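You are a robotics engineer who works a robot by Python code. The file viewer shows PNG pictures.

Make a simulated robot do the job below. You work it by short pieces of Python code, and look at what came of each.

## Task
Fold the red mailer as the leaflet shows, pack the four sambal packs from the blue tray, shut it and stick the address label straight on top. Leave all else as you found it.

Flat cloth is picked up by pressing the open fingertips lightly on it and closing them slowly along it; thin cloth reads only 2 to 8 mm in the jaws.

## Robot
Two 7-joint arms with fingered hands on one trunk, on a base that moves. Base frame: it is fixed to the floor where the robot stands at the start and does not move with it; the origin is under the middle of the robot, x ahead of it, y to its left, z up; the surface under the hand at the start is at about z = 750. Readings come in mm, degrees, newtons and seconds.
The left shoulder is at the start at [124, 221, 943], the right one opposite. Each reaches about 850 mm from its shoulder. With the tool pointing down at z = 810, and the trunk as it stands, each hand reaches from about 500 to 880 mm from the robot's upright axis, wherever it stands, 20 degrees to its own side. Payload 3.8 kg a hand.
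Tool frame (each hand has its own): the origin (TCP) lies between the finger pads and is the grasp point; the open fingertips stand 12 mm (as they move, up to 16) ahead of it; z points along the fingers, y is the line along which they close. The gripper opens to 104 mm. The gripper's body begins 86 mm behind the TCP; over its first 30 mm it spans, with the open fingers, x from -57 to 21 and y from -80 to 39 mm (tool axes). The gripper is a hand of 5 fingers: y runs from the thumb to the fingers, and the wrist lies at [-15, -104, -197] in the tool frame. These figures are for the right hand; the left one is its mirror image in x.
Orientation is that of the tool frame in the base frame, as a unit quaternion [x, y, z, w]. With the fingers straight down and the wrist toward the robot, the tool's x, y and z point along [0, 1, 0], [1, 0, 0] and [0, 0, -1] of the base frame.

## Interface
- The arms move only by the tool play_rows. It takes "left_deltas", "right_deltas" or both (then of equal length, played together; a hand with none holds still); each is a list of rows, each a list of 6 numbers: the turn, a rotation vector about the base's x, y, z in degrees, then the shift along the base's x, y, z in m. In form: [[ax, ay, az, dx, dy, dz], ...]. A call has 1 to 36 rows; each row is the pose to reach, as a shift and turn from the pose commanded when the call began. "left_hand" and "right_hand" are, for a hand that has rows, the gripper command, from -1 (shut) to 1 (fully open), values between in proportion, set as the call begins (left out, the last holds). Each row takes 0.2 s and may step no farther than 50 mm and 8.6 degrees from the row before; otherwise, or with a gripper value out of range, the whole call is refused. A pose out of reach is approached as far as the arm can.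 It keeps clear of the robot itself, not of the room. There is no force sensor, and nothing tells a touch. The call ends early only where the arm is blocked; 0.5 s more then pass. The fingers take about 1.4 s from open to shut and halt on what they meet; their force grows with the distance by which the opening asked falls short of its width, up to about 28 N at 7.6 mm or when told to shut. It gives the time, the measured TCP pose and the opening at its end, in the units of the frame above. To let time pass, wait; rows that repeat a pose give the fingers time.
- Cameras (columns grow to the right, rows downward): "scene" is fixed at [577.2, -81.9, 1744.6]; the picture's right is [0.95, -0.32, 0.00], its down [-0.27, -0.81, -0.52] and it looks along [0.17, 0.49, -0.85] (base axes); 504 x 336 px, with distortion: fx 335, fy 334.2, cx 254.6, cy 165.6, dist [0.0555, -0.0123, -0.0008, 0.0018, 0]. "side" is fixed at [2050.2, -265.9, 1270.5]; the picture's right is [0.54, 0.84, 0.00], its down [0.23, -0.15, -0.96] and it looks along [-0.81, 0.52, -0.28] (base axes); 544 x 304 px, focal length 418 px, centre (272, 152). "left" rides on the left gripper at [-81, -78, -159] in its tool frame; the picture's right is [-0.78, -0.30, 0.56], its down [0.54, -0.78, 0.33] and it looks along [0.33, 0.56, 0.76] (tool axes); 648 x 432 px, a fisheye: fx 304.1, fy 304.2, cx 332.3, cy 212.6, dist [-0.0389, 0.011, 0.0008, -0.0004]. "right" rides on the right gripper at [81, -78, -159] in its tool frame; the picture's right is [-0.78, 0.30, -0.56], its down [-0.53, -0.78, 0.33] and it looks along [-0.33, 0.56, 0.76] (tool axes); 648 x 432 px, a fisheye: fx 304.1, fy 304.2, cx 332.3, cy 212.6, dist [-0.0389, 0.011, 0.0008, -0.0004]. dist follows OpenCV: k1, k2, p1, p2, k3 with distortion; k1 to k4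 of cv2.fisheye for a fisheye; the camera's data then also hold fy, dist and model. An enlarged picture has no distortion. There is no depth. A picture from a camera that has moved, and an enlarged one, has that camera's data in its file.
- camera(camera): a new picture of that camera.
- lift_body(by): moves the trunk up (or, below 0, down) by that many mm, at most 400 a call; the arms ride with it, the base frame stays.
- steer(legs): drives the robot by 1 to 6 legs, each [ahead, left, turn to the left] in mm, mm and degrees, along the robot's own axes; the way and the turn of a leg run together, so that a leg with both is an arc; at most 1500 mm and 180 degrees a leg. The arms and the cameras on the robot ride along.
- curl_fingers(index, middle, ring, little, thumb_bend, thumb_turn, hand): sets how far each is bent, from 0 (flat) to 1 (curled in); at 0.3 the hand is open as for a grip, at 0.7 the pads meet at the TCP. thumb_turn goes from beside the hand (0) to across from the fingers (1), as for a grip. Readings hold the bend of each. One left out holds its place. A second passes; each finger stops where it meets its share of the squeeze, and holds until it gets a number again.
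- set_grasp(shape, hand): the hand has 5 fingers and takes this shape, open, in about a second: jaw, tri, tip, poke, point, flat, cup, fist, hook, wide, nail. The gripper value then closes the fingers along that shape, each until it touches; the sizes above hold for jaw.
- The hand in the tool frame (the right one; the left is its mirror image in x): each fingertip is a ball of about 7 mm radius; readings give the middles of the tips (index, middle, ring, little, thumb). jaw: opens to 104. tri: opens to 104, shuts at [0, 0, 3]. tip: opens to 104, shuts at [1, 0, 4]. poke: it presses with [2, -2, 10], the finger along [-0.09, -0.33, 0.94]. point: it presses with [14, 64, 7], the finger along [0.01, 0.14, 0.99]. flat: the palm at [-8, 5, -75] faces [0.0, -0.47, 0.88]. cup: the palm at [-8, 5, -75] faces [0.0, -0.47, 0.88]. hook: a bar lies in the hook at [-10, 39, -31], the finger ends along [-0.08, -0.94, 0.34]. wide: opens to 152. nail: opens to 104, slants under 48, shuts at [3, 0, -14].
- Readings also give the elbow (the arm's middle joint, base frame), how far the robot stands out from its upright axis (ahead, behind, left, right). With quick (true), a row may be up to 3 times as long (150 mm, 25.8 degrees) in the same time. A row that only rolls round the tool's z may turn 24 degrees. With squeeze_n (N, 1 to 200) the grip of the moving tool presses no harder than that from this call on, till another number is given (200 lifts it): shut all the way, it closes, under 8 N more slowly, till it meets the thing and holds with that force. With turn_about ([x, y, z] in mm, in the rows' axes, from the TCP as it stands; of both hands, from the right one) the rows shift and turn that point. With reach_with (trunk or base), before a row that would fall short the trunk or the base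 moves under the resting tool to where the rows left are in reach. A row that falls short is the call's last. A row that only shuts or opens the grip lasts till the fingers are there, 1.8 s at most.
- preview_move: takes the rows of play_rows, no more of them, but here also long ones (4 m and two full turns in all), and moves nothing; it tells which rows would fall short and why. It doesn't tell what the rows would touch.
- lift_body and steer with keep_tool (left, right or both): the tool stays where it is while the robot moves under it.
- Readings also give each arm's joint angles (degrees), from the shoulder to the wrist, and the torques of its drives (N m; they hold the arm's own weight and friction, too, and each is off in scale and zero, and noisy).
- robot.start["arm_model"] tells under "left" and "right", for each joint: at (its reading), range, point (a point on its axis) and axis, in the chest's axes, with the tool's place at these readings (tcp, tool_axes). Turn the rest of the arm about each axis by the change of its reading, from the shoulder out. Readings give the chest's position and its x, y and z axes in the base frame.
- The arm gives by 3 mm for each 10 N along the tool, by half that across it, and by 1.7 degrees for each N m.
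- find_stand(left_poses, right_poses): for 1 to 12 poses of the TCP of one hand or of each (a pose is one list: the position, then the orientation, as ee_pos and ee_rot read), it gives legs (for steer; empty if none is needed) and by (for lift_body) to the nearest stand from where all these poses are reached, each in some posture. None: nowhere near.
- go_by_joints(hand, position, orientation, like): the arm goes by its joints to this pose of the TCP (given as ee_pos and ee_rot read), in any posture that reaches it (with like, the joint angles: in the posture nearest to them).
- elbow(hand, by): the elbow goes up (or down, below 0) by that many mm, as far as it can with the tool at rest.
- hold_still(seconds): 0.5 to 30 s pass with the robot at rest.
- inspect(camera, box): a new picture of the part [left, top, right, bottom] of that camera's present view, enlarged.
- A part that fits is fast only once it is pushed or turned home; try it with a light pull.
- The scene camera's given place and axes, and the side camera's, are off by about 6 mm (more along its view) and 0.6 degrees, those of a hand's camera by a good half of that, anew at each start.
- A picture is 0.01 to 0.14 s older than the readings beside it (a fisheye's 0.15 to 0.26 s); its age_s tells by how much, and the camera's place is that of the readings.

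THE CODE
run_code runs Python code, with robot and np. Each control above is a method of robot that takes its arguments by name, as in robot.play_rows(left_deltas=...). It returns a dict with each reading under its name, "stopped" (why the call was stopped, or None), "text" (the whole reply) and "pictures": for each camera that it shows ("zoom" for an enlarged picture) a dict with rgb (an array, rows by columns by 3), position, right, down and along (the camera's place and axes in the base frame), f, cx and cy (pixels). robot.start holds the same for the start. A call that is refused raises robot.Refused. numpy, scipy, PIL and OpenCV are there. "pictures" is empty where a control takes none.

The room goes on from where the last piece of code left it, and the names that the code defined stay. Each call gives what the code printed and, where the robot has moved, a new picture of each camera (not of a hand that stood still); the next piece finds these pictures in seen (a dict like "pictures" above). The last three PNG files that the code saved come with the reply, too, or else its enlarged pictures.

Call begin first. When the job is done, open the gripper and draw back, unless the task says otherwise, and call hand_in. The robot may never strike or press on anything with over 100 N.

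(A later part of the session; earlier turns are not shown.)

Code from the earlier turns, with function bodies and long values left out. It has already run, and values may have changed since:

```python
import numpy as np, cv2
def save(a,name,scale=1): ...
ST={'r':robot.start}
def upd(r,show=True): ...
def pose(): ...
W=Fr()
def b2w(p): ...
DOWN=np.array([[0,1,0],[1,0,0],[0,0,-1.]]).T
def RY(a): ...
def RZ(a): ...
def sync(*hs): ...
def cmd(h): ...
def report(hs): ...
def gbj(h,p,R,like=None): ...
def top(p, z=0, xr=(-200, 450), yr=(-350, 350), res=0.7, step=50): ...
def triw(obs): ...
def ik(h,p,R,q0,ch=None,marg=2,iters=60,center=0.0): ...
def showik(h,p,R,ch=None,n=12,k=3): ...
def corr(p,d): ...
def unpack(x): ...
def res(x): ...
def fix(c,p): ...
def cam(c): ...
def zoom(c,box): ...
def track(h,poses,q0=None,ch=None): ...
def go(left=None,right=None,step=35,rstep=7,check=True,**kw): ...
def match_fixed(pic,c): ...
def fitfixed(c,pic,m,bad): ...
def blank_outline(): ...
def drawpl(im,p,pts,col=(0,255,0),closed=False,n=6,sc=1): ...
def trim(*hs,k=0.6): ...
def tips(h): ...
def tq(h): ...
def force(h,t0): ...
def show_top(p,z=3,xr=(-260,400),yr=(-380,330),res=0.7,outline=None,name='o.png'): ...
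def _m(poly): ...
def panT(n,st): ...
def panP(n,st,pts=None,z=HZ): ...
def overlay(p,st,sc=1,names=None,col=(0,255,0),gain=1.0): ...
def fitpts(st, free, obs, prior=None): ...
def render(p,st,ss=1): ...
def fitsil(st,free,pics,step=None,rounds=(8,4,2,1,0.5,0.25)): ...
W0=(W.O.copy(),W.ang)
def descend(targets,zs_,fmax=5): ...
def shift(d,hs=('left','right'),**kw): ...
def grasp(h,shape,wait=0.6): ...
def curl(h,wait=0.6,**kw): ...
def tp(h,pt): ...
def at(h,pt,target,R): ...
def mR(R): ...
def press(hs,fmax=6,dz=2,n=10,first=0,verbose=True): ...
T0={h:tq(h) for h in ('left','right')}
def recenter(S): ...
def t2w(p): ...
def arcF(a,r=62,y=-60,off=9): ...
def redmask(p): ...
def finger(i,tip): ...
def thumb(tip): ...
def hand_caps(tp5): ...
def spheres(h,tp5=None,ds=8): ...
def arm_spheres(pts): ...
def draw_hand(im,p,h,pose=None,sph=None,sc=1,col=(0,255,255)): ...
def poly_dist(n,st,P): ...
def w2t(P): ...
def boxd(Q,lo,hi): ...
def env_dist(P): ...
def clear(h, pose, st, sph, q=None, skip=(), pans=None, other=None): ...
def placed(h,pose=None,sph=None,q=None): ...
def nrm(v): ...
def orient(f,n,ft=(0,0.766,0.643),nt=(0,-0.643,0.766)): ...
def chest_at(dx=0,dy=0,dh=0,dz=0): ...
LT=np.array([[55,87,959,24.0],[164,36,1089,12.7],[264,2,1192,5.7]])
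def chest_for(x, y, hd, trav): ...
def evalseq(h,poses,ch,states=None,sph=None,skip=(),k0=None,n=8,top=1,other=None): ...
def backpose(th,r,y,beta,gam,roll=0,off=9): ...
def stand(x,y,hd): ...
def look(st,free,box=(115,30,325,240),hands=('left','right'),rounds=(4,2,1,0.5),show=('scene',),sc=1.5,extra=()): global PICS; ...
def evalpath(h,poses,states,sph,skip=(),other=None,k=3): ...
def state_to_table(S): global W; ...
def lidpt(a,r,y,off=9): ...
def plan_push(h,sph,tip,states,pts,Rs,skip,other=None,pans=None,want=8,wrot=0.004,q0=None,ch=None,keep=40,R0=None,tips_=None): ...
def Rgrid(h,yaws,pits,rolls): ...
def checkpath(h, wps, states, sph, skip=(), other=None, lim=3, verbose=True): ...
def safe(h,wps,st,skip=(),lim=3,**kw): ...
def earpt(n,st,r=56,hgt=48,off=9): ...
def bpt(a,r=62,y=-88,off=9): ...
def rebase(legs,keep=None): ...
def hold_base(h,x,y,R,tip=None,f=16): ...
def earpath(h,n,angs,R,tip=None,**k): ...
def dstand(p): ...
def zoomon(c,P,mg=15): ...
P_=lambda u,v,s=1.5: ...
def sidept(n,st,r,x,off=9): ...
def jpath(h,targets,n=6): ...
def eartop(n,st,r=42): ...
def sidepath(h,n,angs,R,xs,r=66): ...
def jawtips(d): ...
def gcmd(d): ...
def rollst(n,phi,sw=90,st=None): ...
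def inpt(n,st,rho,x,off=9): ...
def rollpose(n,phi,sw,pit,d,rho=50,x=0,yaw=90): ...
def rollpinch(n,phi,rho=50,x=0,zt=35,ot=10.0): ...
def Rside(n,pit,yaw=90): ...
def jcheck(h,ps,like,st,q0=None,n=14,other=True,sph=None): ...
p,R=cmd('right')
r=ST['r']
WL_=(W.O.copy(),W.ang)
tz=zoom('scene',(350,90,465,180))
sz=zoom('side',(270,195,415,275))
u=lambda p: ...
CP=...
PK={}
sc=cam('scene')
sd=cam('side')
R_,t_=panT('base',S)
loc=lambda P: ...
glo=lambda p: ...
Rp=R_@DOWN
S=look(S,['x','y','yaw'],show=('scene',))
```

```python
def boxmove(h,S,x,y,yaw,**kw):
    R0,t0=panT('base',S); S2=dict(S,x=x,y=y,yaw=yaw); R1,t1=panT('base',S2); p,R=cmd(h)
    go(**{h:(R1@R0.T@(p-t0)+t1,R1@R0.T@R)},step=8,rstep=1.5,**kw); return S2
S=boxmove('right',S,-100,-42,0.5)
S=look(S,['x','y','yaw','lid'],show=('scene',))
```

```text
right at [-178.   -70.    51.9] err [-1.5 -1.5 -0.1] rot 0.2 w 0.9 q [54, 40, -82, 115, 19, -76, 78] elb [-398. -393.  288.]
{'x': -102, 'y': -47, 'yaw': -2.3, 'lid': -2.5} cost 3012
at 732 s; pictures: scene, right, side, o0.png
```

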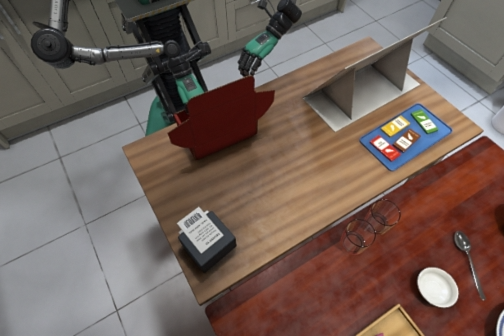

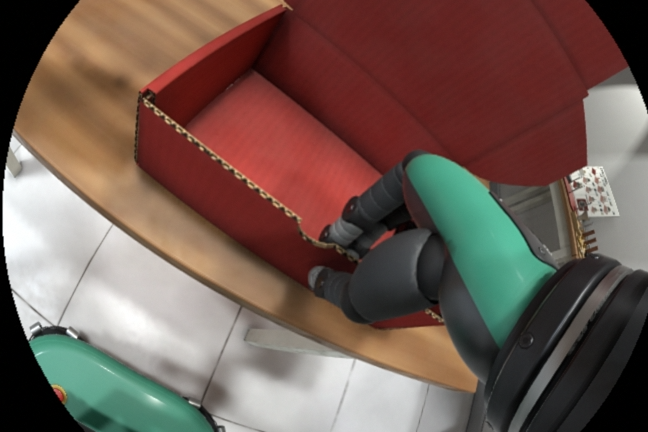

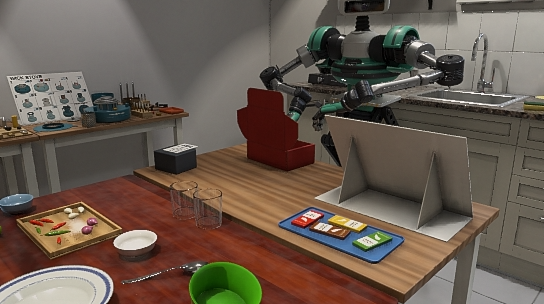

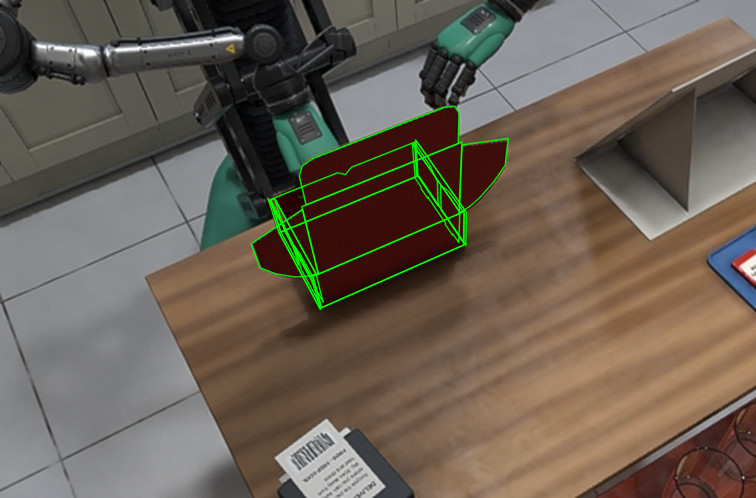

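```python
go(right=(None,None),rh=gcmd(60),squeeze_n=200,hold=3,quiet=True)
p,R=cmd('right'); safe('right',[(p+[0,0,60],None),(np.array([-230,-170,135.]),RZ(15)@DOWN)],S,lim=3,step=30)
safe('left',[(np.array([-200,230,200.]),mR(RZ(60)@RY(-40)@DOWN))],S,lim=10,step=35)
def rpos():
    x,y,h=pose(); p=b2w([x,y,0]); return np.array([p[0],p[1],(h-W.ang+180)%360-180])
def rrel(p,R=None):
    x,y,h=rpos(); Rr=RZ(h); q=Rr@np.array(p,float)+[x,y,0]; return q if R is None else (q,Rr@R)
print(rpos()); rebase([[-70,0,0]]); print(rpos())
LA=rrel([400,230,200],mR(RZ(35)@DOWN)); print(LA[0])
o=showik('left',*LA)
jcheck('left',LA,[35,80,-40,130,85,-60,5],S)
```

```text
right path [(16.4, 't2', 'F'), (31.3, 'i2', 'F')] q [ 39.  69. -56. 137.  35. -66.  54.]
right at [-232.3 -169.2  137.7] err [-2.3  0.8  2.7] rot 0.3 w 44.5 q [56, 72, -74, 138, 36, -62, 59] elb [-489. -494.  380.]
left path [(82.1, 'i2', 'SL')] q [ 32.  92. -55. 113.   5.  36.  62.]
left at [-201.4  229.3  199.1] err [-1.4 -0.7 -0.9] rot 0.2 w 40.0 q [48, 92, -72, 114, 4, 36, 63] elb [-569.  511.  438.]
[-621.4   -8.5    0.1]
robot at [-695.1   -4.1] hd 0.2
[-695.1   -4.1    0.2]
[-295.9  227.3  200. ]
left marg 10 [ -0.  73.   1. 134.  70. -62.   8.] elb [-634.  495.  353.] wr [-373.  299.  397.]
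left marg 5 [  23.   89.  -27.  134. -105.   48. -167.] elb [-625.  508.  434.] wr [-373.  299.  397.]
left marg 5 [ -13.  142.   -8.  134. -118.    1. -124.] elb [-559.  400.  650.] wr [-373.  299.  397.]
left to [ 33.  89. -37. 134.  75. -48.  13.] ep 0 worst (186.4, 'i2', 'WL') box [-296.  227.  200.] [-195.  244.  233.]
at 739 s; pictures: scene, right, left, side
```

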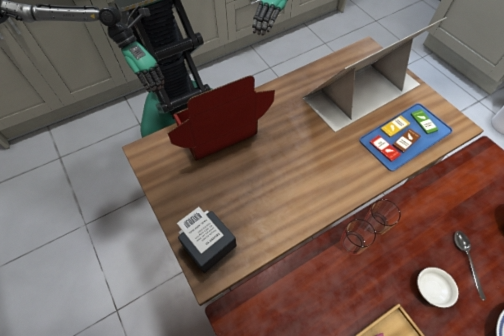

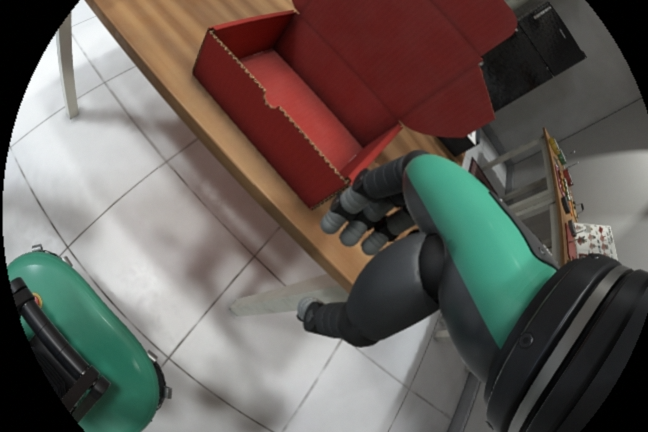

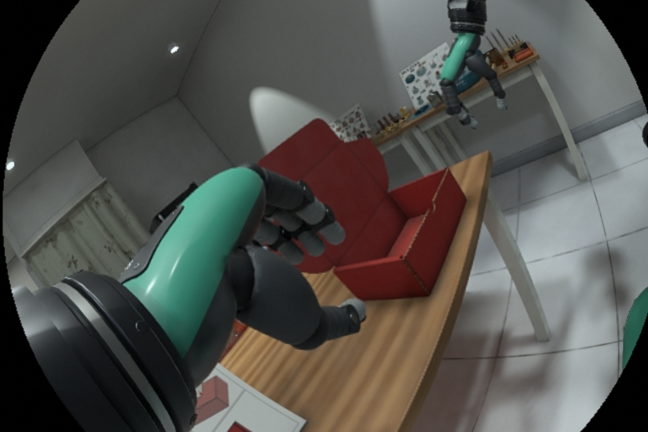

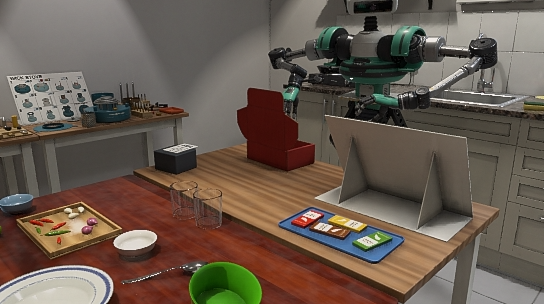

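```python
gbj('left',*LA,like=[33,89,-37,134,75,-48,13])
def carry(h): 
    s=1 if h=='left' else -1; R=RZ(10)@DOWN
    return rrel([410,s*200,115],mR(R) if h=='left' else R)
print(checkpath('left',[carry('left')],S,spheres('left')),checkpath('right',[carry('right')],S,spheres('right')))
go(left=carry('left'),right=carry('right'),lh=1,rh=1,step=30)
for h in ('left','right'): upd(robot.elbow(hand=h,by=-120))
sync(); report(['left','right']); print(ST['r']['stands out'])
```

```text
left at [-296.3  226.4  200.3] err [-0.4 -0.9  0.3] rot 0.4 w 40.0 q [55, 89, -59, 134, 75, -48, 14] elb [-626.  507.  437.]
left path [(112.5, 'm2', 'table')] q [ 35.  72. -54. 133.  33. -61.  56.]
right path [(74.7, 'i2', 'SR')] q [ 45.  73. -64. 133.  33. -60.  59.]
112.5 74.7
left at [-284.2  197.   116.3] err [ 1.3 -0.3  1.3] rot 0.3 w 103.4 q [46, 74, -65, 134, 34, -59, 59] elb [-578.  490.  372.]
right at [-283.4 -201.5  114.6] err [ 0.7  1.1 -0.4] rot 0.2 w 99.1 q [54, 74, -74, 134, 33, -59, 62] elb [-571. -502.  378.]
left at [-284.2  196.9  115.9] err [0. 0. 0.] rot 0.0 w 103.4 q [4, 51, -18, 133, 29, -73, 35] elb [-632.  439.  253.]
right at [-283.2 -201.2  114.1] err [0. 0. 0.] rot 0.0 w 99.1 q [6, 54, -21, 133, 29, -72, 38] elb [-625. -454.  262.]
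[485.0, 382.0, 522.0, 528.0]
at 746 s; pictures: scene, right, left, side
```

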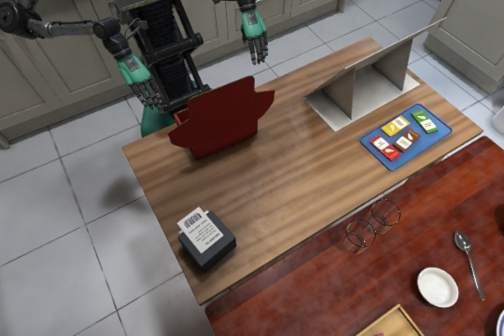

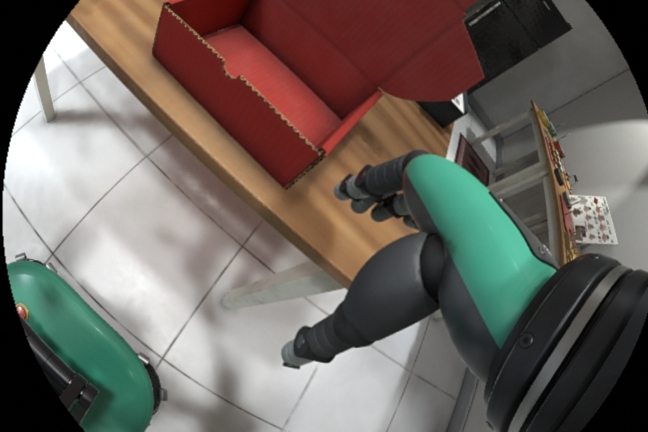

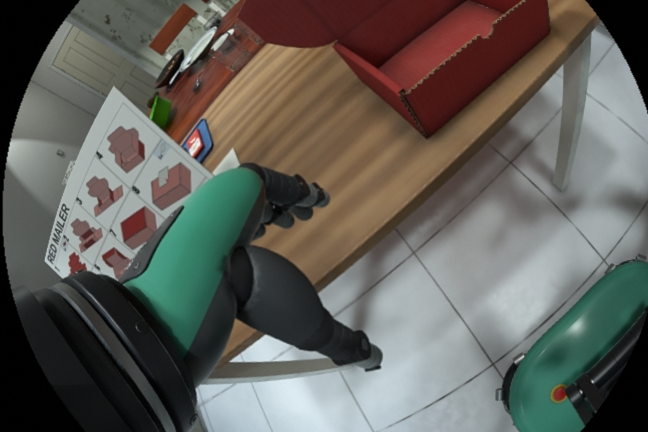

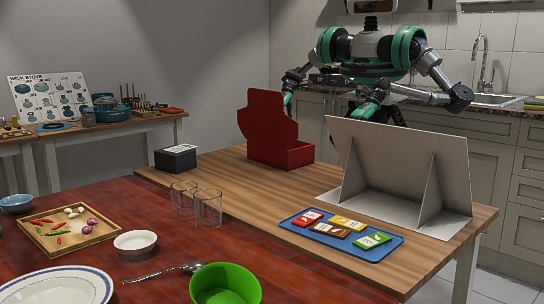

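```python
def legto(x,y,hd=None,frm=None):
    X,Y,h=rpos() if frm is None else frm; d=RZ(-h)@np.array([x-X,y-Y,0]); L=[]
    if np.hypot(d[0],d[1])>4: L.append([float(d[0]),float(d[1]),0.])
    if hd is not None and abs(hd-h)>0.7: L.append([0.,0.,float(hd-h)])
    return L
def drive(x,y,hd=None):
    L=legto(x,y,hd)
    if L:
        r=upd(robot.steer(legs=L)); sync(); print('robot',rpos(),r['stands out'],r.get('stopped'))
        if r.get('stopped'): raise RuntimeError(r['text'][:400])
drive(-660,0); drive(-660,800)
l=cam('left'); r_=cam('right'); sc=cam('scene')
save(top(l,z=-758.5,xr=(-1300,1100),yr=(200,2400),res=2.5,step=200),'a.png')
save(top(r_,z=-758.5,xr=(-1300,1100),yr=(200,2400),res=2.5,step=200),'b.png')
```

```text
robot [-653.3   -2.8    0.1] [484.0, 367.0, 522.0, 529.0] None
robot [-671.2  797.2    1.1] [485.0, 367.0, 522.0, 529.0] None
at 753 s; pictures: scene, right, left, side, a.png, b.png
```

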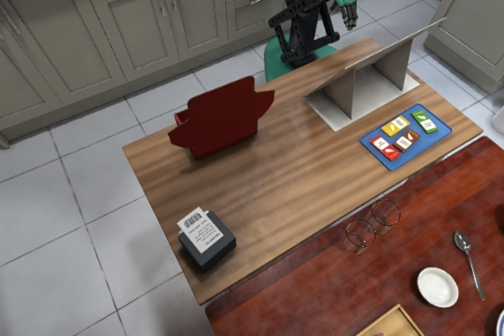

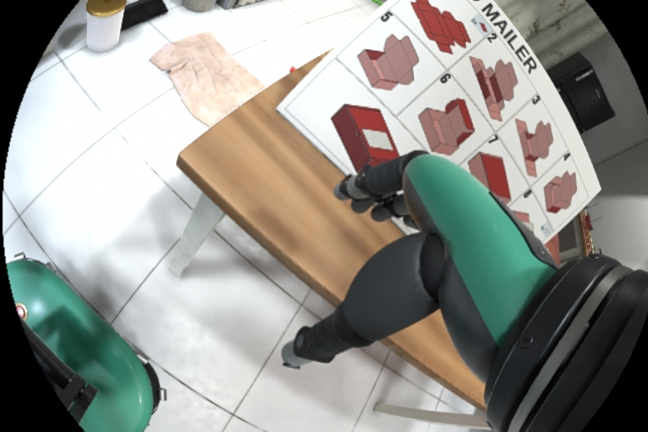

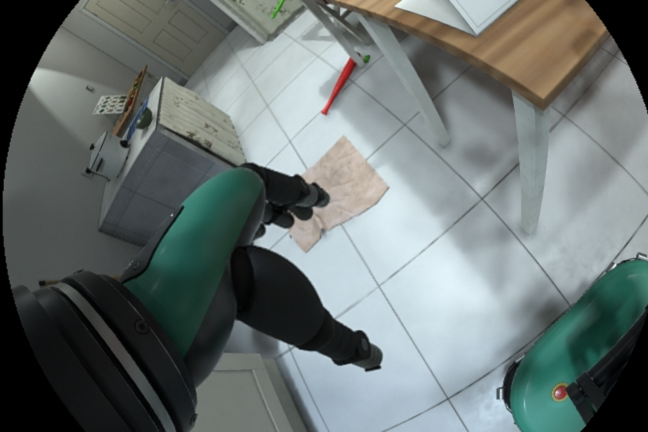

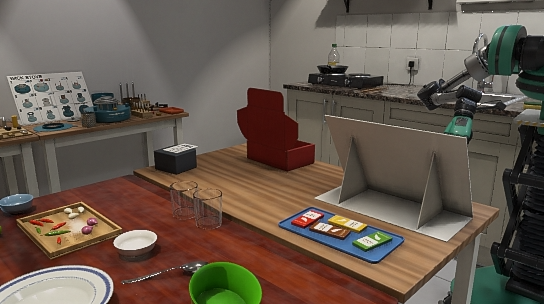

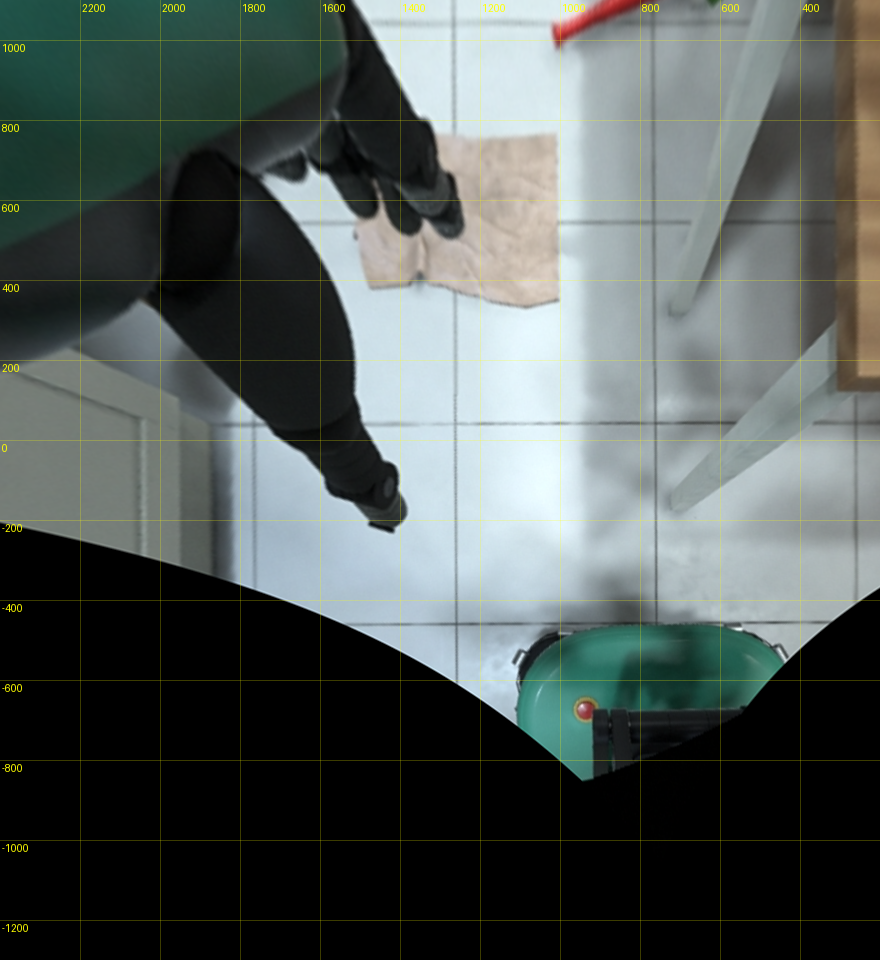

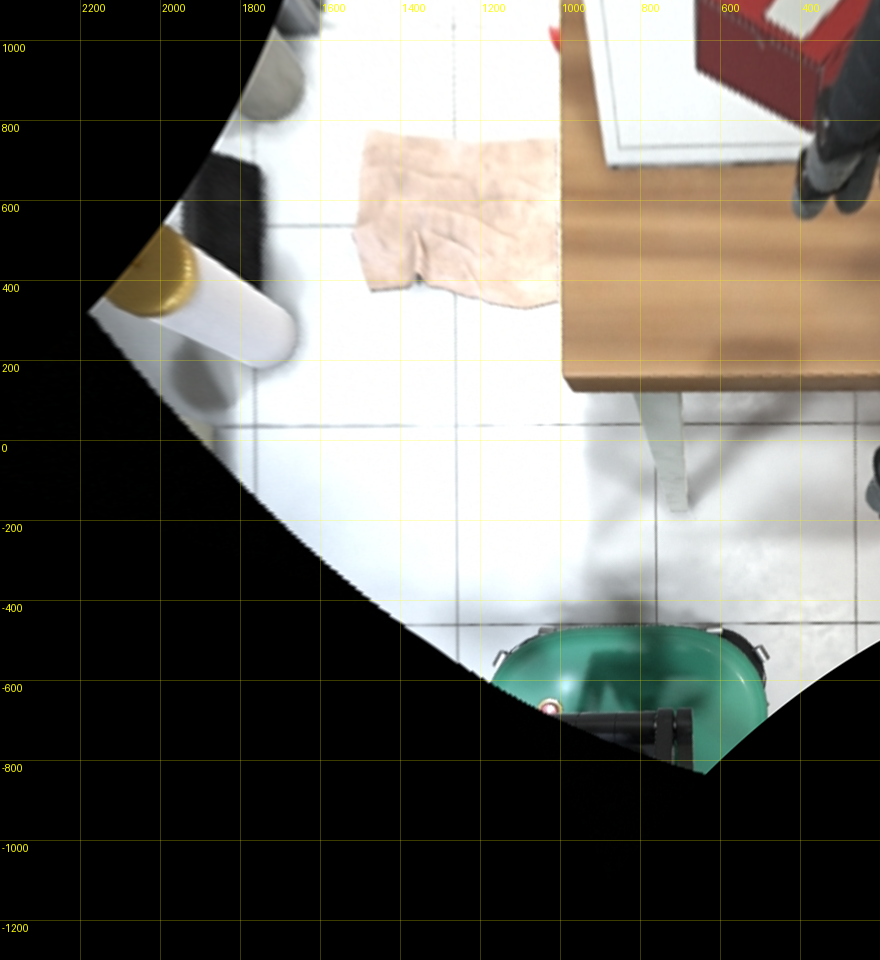

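```python
def packpose(n,P=None):
    P=PK[n] if P is None else P; c=P.mean(0); e=(P[2]-P[1]+P[3]-P[0]); f=(P[1]-P[0]+P[2]-P[3])
    L=e if np.linalg.norm(e)>np.linalg.norm(f) else f; a=np.degrees(np.arctan2(L[1],L[0]))%180
    return c,a
GR={}
for n in PK:
    c,a=packpose(n); yaw=(a-90 if n in('red','green') else a); yaw=(yaw+180)%180-180
    GR[n]=(c,yaw); print(n,c,round(a,1),round(yaw,1))
for x,y,trav in ((0,1080,276),(0,1080,200),(-10,1120,200)):
    ch=chest_for(x,y,-90,min(trav,264)); print(x,y,trav)
    for n,(c,yaw) in GR.items():
        for z in (16,120):
            ps=(np.array([c[0],c[1],z]),RZ(yaw)@DOWN); q,ep,er,P=ik('left',*ps,[30,40,-60,110,10,-70,60],ch,center=0.2)
            print('  ',n,z,q.round(),round(ep),P[3].round(),clear('left',ps,None,spheres('left'),q=(P,),skip=[(('i2','m2','r2','l2','t2','i1','m1','r1'),('table',))])[:2])
```

```text
red [262.1 403.8  16.5] 5.3 -84.7
mango [210.5 497.9  17.4] 92.9 -87.1
shrimp [276.1 488.2  16.7] 100.7 -79.3
green [247.6 597.6  16.7] 170.5 -99.5
0 1080 276
   red 16 [ 55.  29. -50.  57.  34. -50.  30.] 0 [342. 825. 269.] [(27.4, 't1', 'table'), (86.9, 'cam', 'stand')]
   red 120 [ 61.  35. -50.  70.  39. -63.  32.] 0 [371. 821. 302.] [(57.9, 'cam', 'stand'), (87.7, 'l2', 'glass')]
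   mango 16 [ 41.  40. -50.  88.  26. -59.  46.] 0 [389. 884. 246.] [(27.4, 't1', 'table'), (45.2, 'cam', 'stand')]
   mango 120 [ 51.  46. -51.  99.  35. -71.  46.] 0 [414. 868. 289.] [(13.4, 'cam', 'stand'), (131.4, 't1', 'table')]
   shrimp 16 [ 41.  43. -47.  85.  27. -58.  48.] 0 [405. 892. 255.] [(27.4, 't1', 'table'), (92.8, 'cam', 'stand')]
   shrimp 120 [ 50.  50. -48.  95.  36. -70.  48.] 0 [431. 881. 298.] [(64.5, 'cam', 'stand'), (127.1, 'r1', 'glass')]
   green 16 [ 29.  61. -49. 109.  33. -49.  42.] 0 [466. 958. 290.] [(27.4, 't1', 'table'), (95.2, 'cam', 'stand')]
   green 120 [ 37.  69. -45. 120.  45. -59.  41.] 0 [485. 955. 333.] [(67.1, 'cam', 'stand'), (131.4, 't1', 'table')]
0 1080 200
   red 16 [ 59.  37. -49.  74.  36. -61.  34.] 0 [380. 819. 214.] [(27.4, 't1', 'table'), (86.9, 'cam', 'stand')]
   red 120 [ 70.  41. -51.  80.  44. -72.  35.] 0 [397. 806. 258.] [(57.9, 'cam', 'stand'), (87.7, 'l2', 'glass')]
   mango 16 [ 49.  46. -49. 101.  31. -68.  48.] 0 [417. 867. 203.] [(27.4, 't1', 'table'), (45.2, 'cam', 'stand')]
   mango 120 [ 63.  51. -52. 107.  43. -78.  49.] 0 [434. 846. 254.] [(13.4, 'cam', 'stand'), (131.4, 't1', 'table')]
   shrimp 16 [ 47.  51. -46.  98.  32. -67.  50.] 0 [434. 880. 213.] [(27.4, 't1', 'table'), (92.8, 'cam', 'stand')]
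   shrimp 120 [ 61.  56. -49. 104.  43. -77.  50.] 0 [451. 864. 261.] [(64.5, 'cam', 'stand'), (127.1, 'r1', 'glass')]
   green 16 [ 34.  70. -44. 121.  39. -55.  44.] 0 [488. 949. 259.] [(27.4, 't1', 'table'), (95.2, 'cam', 'stand')]
   green 120 [ 46.  75. -40. 128.  55. -66.  41.] 0 [498. 944. 297.] [(67.1, 'cam', 'stand'), (131.4, 't1', 'table')]
-10 1120 200
   red 16 [ 65.  30. -49.  58.  38. -57.  27.] 0 [339. 830. 225.] [(27.4, 't1', 'table'), (86.9, 'cam', 'stand')]
   red 120 [ 74.  34. -50.  66.  43. -68.  27.] 0 [357. 822. 265.] [(57.9, 'cam', 'stand'), (87.7, 'l2', 'glass')]
   mango 16 [ 53.  42. -50.  91.  33. -66.  43.] 0 [390. 885. 205.] [(27.4, 't1', 'table'), (45.2, 'cam', 'stand')]
   mango 120 [ 66.  47. -52.  97.  43. -76.  43.] 0 [407. 867. 253.] [(13.4, 'cam', 'stand'), (131.4, 't1', 'table')]
   shrimp 16 [ 52.  46. -47.  87.  34. -65.  44.] 0 [405. 895. 212.] [(27.4, 't1', 'table'), (92.8, 'cam', 'stand')]
   shrimp 120 [ 65.  50. -49.  93.  43. -75.  44.] 0 [422. 881. 259.] [(64.5, 'cam', 'stand'), (127.1, 'r1', 'glass')]
   green 16 [ 39.  64. -46. 113.  43. -55.  37.] 0 [465. 968. 245.] [(27.4, 't1', 'table'), (95.2, 'cam', 'stand')]
   green 120 [ 51.  69. -43. 119.  56. -66.  36.] 0 [476. 960. 282.] [(67.1, 'cam', 'stand'), (131.4, 't1', 'table')]
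at 753 s; pictures: none, as the robot has not moved
```

```python
drive(-660,1240,0); drive(-330,1240); drive(-330,1240,-90)
def carry2():
    return rrel([360,310,115],DOWN)
safe('left',[carry2()],S,lim=20,step=30); print(ST['r']['stands out'])
```

```text
robot [-661.7 1239.     0.6] [485.0, 371.0, 523.0, 528.0] None
robot [-322.3 1243.3    0.5] [484.0, 364.0, 522.0, 529.0] None
robot [-328.6 1240.7  -89.8] [485.0, 378.0, 522.0, 529.0] None
left path [(62.7, 'r2', 'stand')] q [ 12. 105. -41. 139.  28. -39.  79.]
left at [-17.9 882.3 116. ] err [-0.5  0.5  1. ] rot 0.3 w 103.4 q [-35, 55, 21, 139, 35, -62, 34] elb [ 137. 1288.  305.]
[484.0, 378.0, 547.0, 529.0]
at 765 s; pictures: scene, right, left, side
```

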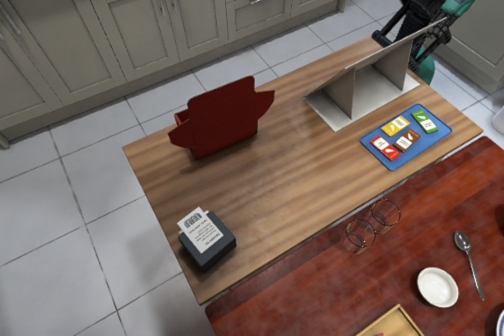

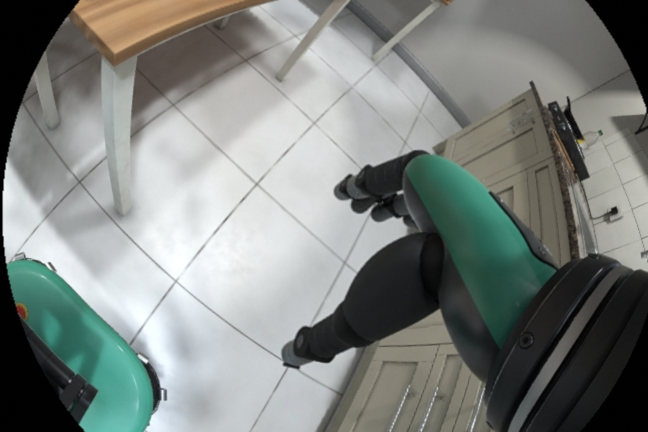

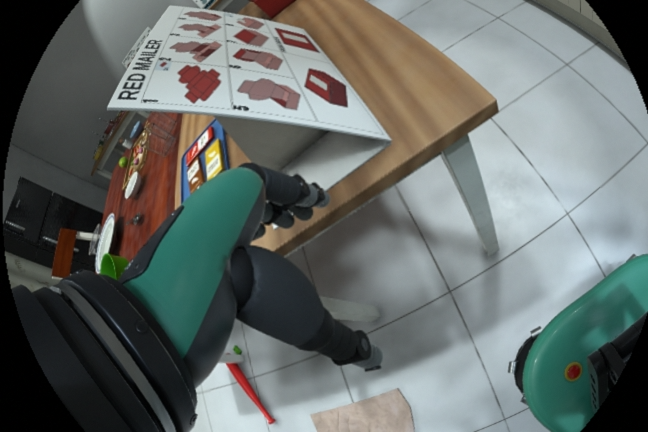

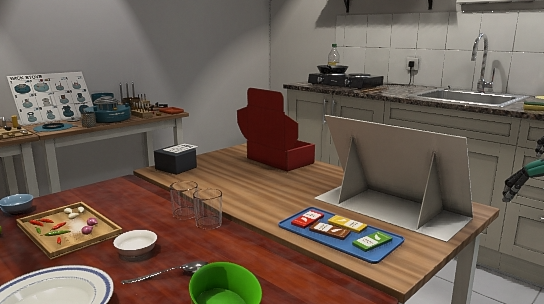

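```python
drive(-90,1210); drive(-20,1080,-90)
c,yaw=GR['green']
safe('left',[(np.array([c[0]+15,c[1]+20,95.]),RZ(yaw)@DOWN)],S,lim=20,step=30)
def drawpk(p,sc=1.5,gain=1.0,names=None):
    im=np.ascontiguousarray(np.clip(p['rgb']*float(gain),0,255).astype(np.uint8)); im=cv2.resize(im,None,fx=sc,fy=sc,interpolation=cv2.INTER_CUBIC)
    for n in names or PK: drawpl(im,p,PK[n],(255,0,255),True,sc=sc)
    return im
l=cam('left'); save(drawpk(l),'a.png'); save(top(l,z=16.7,xr=(150,360),yr=(340,680),res=0.35,step=25),'b.png')
save(top(cam('left'),z=-758.5,xr=(-600,900),yr=(500,1700),res=2,step=100),'c.png')
```

```text
robot [ -88.1 1207.7  -89.7] [484.0, 366.0, 548.0, 528.0] None
robot [ -20.1 1078.6  -89.2] [485.0, 340.0, 547.0, 528.0] None
left path [(80.0, 'cam', 'stand')] q [ 13.  64. -24. 118.  43. -57.  31.]
left at [263.9 619.4  92.9] err [ 1.2  1.8 -2.1] rot 0.2 w 103.9 q [8, 58, -16, 118, 41, -61, 25] elb [ 443. 1015.  281.]
at 771 s; pictures: scene, right, left, side, a.png, b.png, c.png
```

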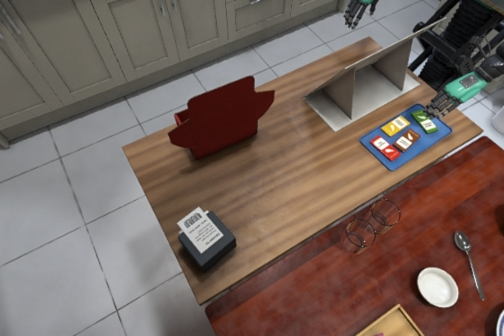

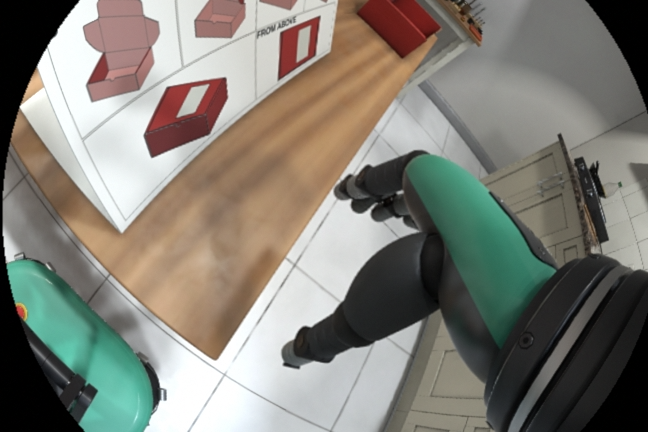

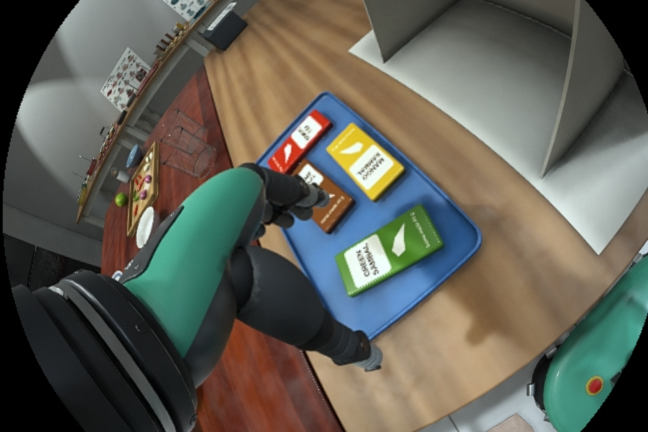

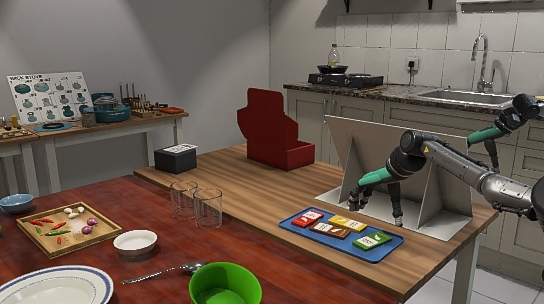

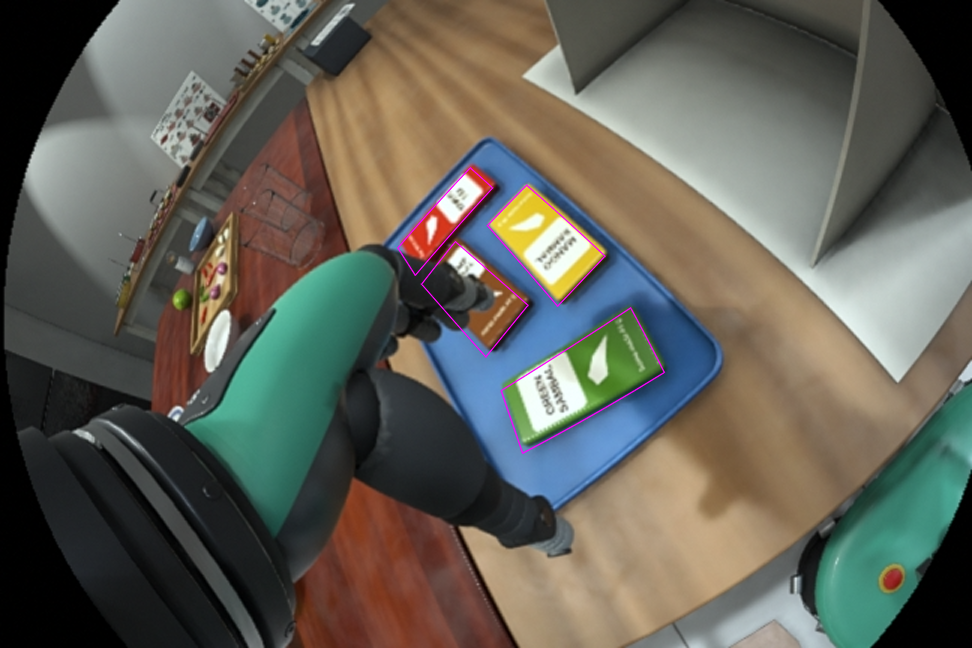

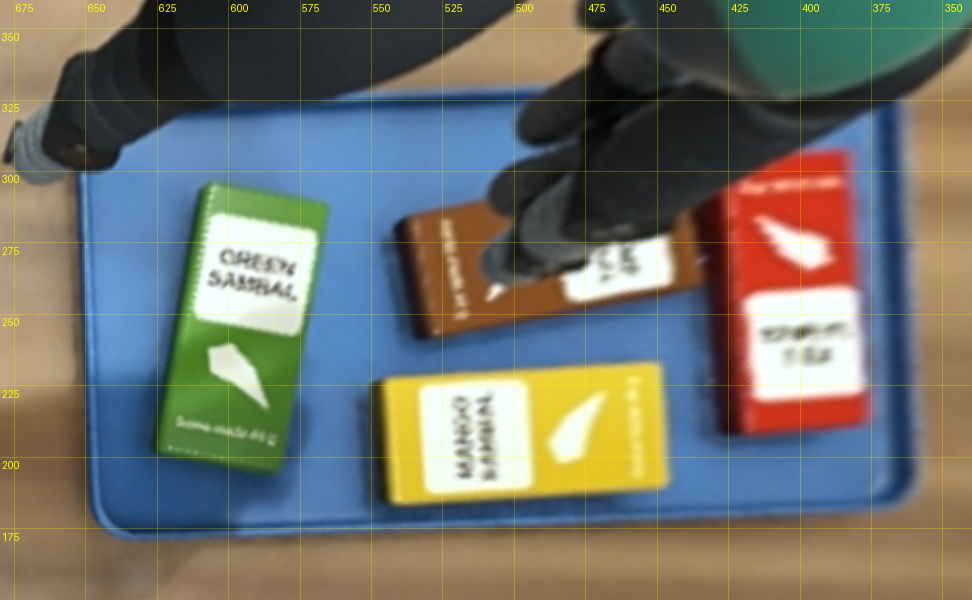

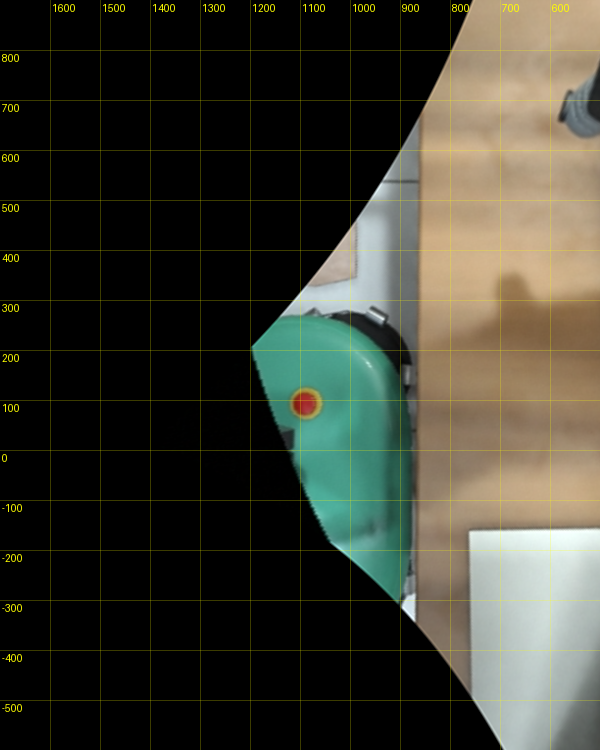

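```python
GR['green']=(np.array([246,596,16.7]),-99.3)
def gpose(n,z,off=5):
    c,yaw=GR[n]; R=RZ(yaw)@DOWN; p=c-R@[off,0,0]; return (np.array([p[0],p[1],z]),R)
go(left=gpose('green',45),lh=gcmd(75),step=20,hold=2,quiet=True); trim('left'); go(left=gpose('green',30),step=8,hold=1,quiet=True); trim('left')
T0['left']=tq('left')
go(left=gpose('green',17),step=5,hold=1); print(force('left',T0['left']),tips('left').round(1))
save(drawpk(cam('left')),'a.png'); save(zoom('side',(330,200,420,270))['rgb'],'b.png',1.5)
```

```text
left at [241.1 597.4  17.7] err [0.1 0.6 0.7] rot 0.3 w 60.5 q [12, 47, -25, 106, 31, -55, 23] elb [406. 996. 240.]
[0.6 0.9 3.7] [[229.2 562.2  13.3]
 [246.1 559.8  13.7]
 [262.4 556.1  16.8]
 [277.  551.3  29.7]
 [246.8 634.7  14.5]]
at 775 s; pictures: scene, left, side, a.png, b.png
```

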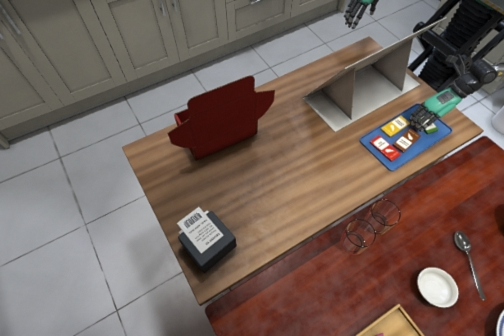

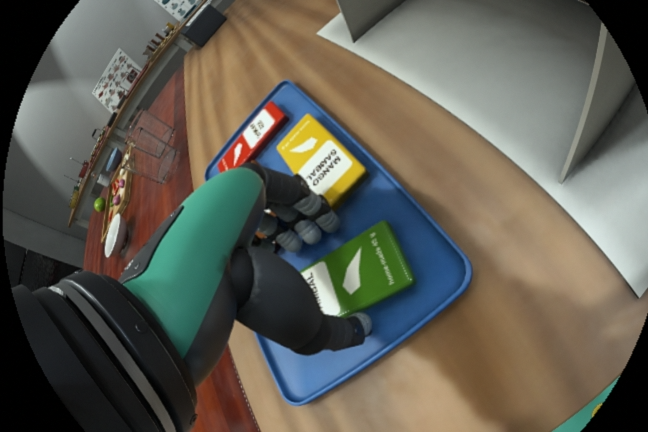

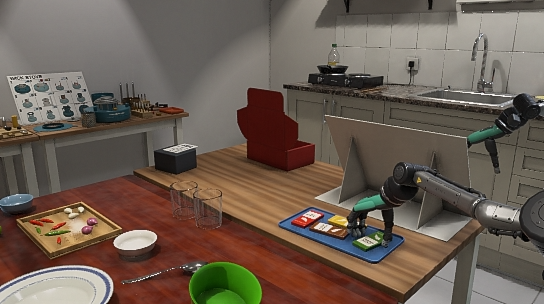

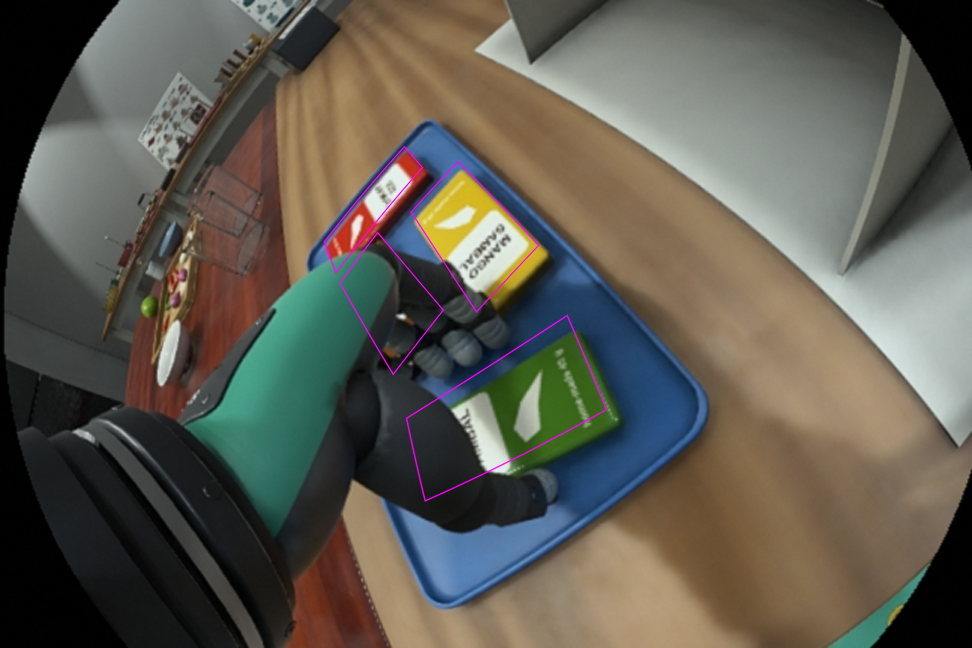

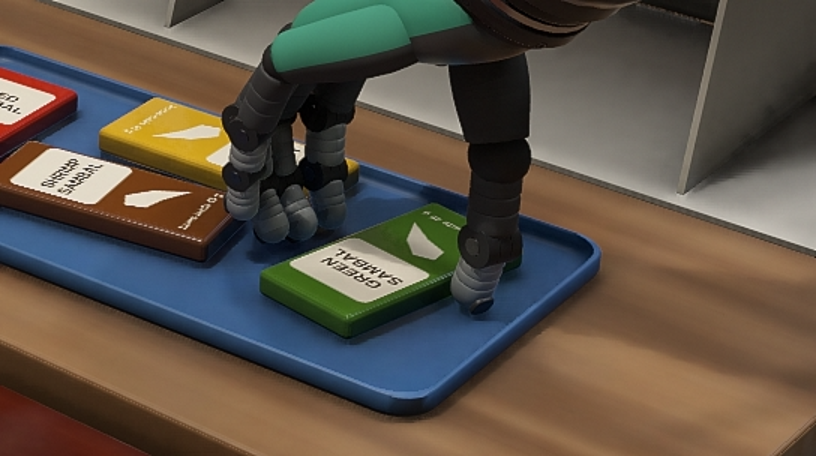

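```python
go(left=(None,None),lh=-1,squeeze_n=10,hold=4); print(force('left',T0['left']),tips('left').round(1))
p,R=cmd('left'); go(left=(p+[0,0,32],None),step=8,hold=2); print(tips('left').round(1))
save(zoom('side',(330,200,420,270))['rgb'],'b.png',1.5)
```

```text
left at [241.  597.7  17.9] err [-0.1  0.9  0.9] rot 0.3 w 41.0 q [12, 47, -25, 106, 31, -55, 23] elb [406. 996. 240.]
[-0.5 -2.1  1.7] [[231.2 572.1  14.4]
 [247.1 568.8  14.9]
 [262.6 566.9  18.2]
 [278.3 567.6  29.8]
 [245.5 626.6  15.6]]
left at [241.7 596.3  48.8] err [ 0.6 -0.6 -0.2] rot 0.5 w 39.4 q [13, 48, -23, 109, 34, -59, 24] elb [413. 994. 249.]
[[231.9 570.6  45.1]
 [248.3 568.8  44.7]
 [265.  567.9  48.8]
 [279.  566.1  60.6]
 [245.4 625.5  46. ]]
at 779 s; pictures: scene, left, side, b.png
```

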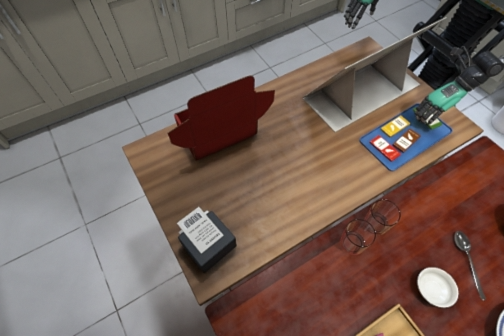

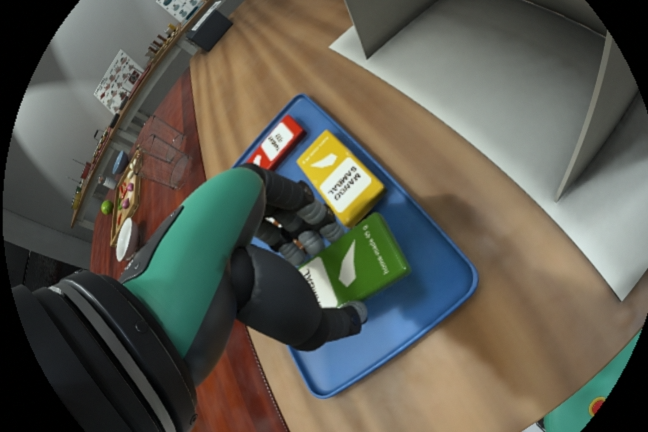

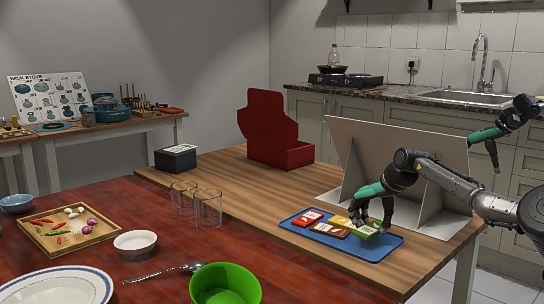

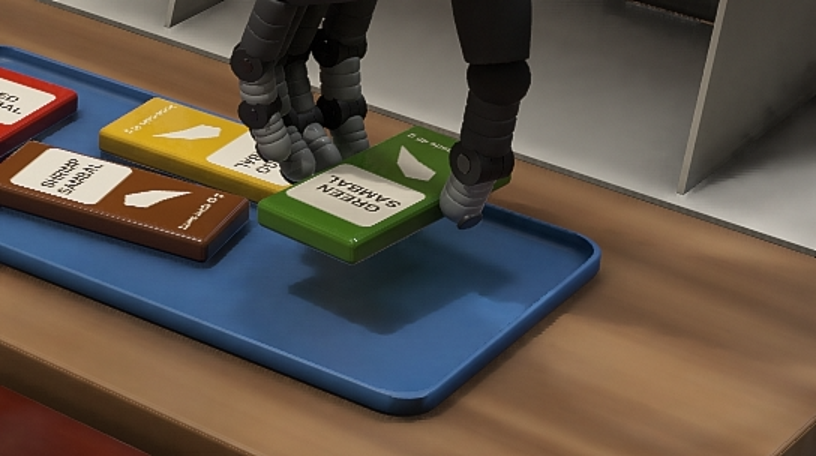

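```python
a=zoom('left',(290,190,440,340)); upd(robot.hold_still(seconds=10)); b=zoom('left',(290,190,440,340))
save(np.hstack([a['rgb'],b['rgb']]),'a.png',0.8); print(ST['r']['left_fingertips'],ST['r']['left_gripper_width'])
save(zoom('side',(330,200,420,270))['rgb'],'b.png',1.5)
```

```text
[[-6.2, 26.2, 4.0], [10.9, 26.0, 3.4], [27.5, 24.4, -0.2], [41.5, 23.9, -12.0], [-0.9, -29.4, 3.0]] 40.0
at 789 s; pictures: scene, side, a.png, b.png
```

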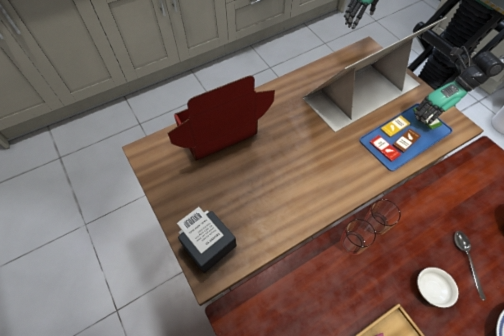

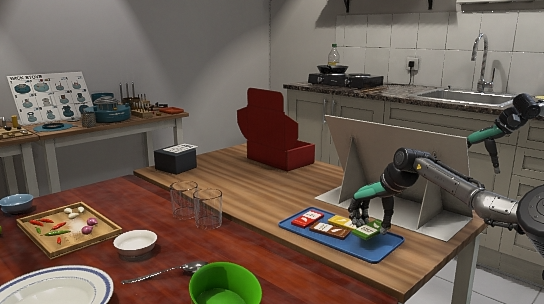

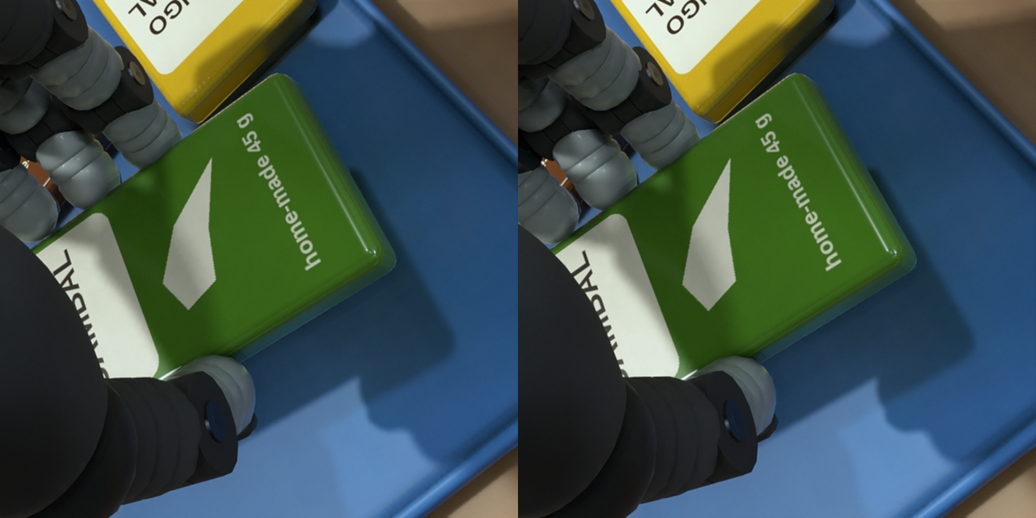

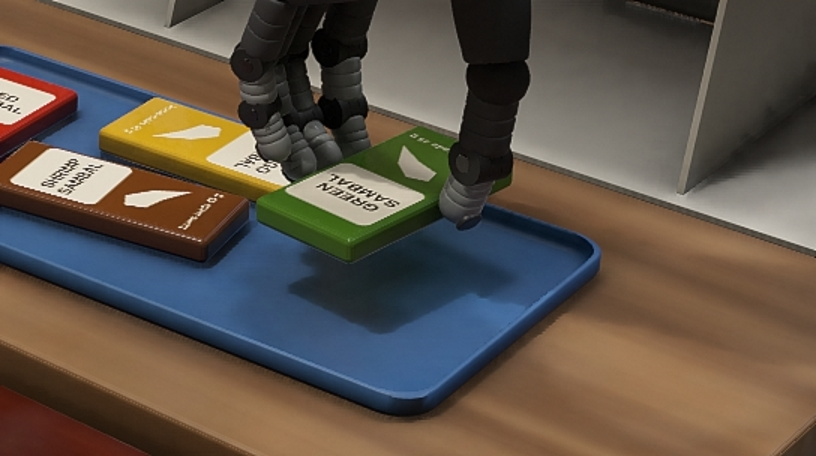

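```python
def to_box(x=-600,y=-20):
    p,R=cmd('left'); safe('left',[(np.array([max(p[0],275),p[1],90.]),None),carry2()],S,lim=10,step=25,quiet=True)
    drive(-90,1210); drive(-330,1230)
    safe('left',[carry('left')],S,lim=20,step=25,quiet=True); print(ST['r']['stands out'])
    drive(-330,1230,0); drive(-670,1230,0); drive(-670,y); drive(x,y,0)
    print('width',ST['r']['left_gripper_width'])
def to_tray():
    drive(-670,rpos()[1],0); drive(-660,1230,0); drive(-330,1235); drive(-330,1235,-90)
    safe('left',[carry2()],S,lim=20,step=30,quiet=True)
    drive(-90,1210); drive(-20,1080,-90)
to_box(-650,0)
S=look(S,['x','y','yaw','lid'],show=('scene',))
```

```text
left path [(48.0, 'i2', 'table'), (81.5, 'i2', 'table')] q [ 14. 102. -43. 138.  29. -41.  77.]
robot [ -87.7 1212.7  -89.7] [484.0, 361.0, 555.0, 528.0] None
robot [-324.6 1229.4  -89.5] [484.0, 367.0, 554.0, 529.0] None
left path [(69.9, 'r0', 'stand')] q [ 16.  62. -32. 133.  32. -67.  45.]
[484.0, 367.0, 529.0, 529.0]
robot [-325.  1230.7   -0.9] [484.0, 378.0, 529.0, 529.0] None
robot [-675.1 1228.3   -0.1] [483.0, 387.0, 529.0, 529.0] None
robot [-682.3    3.    -1.1] [484.0, 387.0, 530.0, 528.0] None
robot [-649.4    1.    -0.2] [485.0, 366.0, 529.0, 529.0] None
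width 39.6
{'x': -98.5, 'y': -49, 'yaw': -2.5, 'lid': -2.5} cost 2743
at 813 s; pictures: scene, right, left, side, o0.png
```

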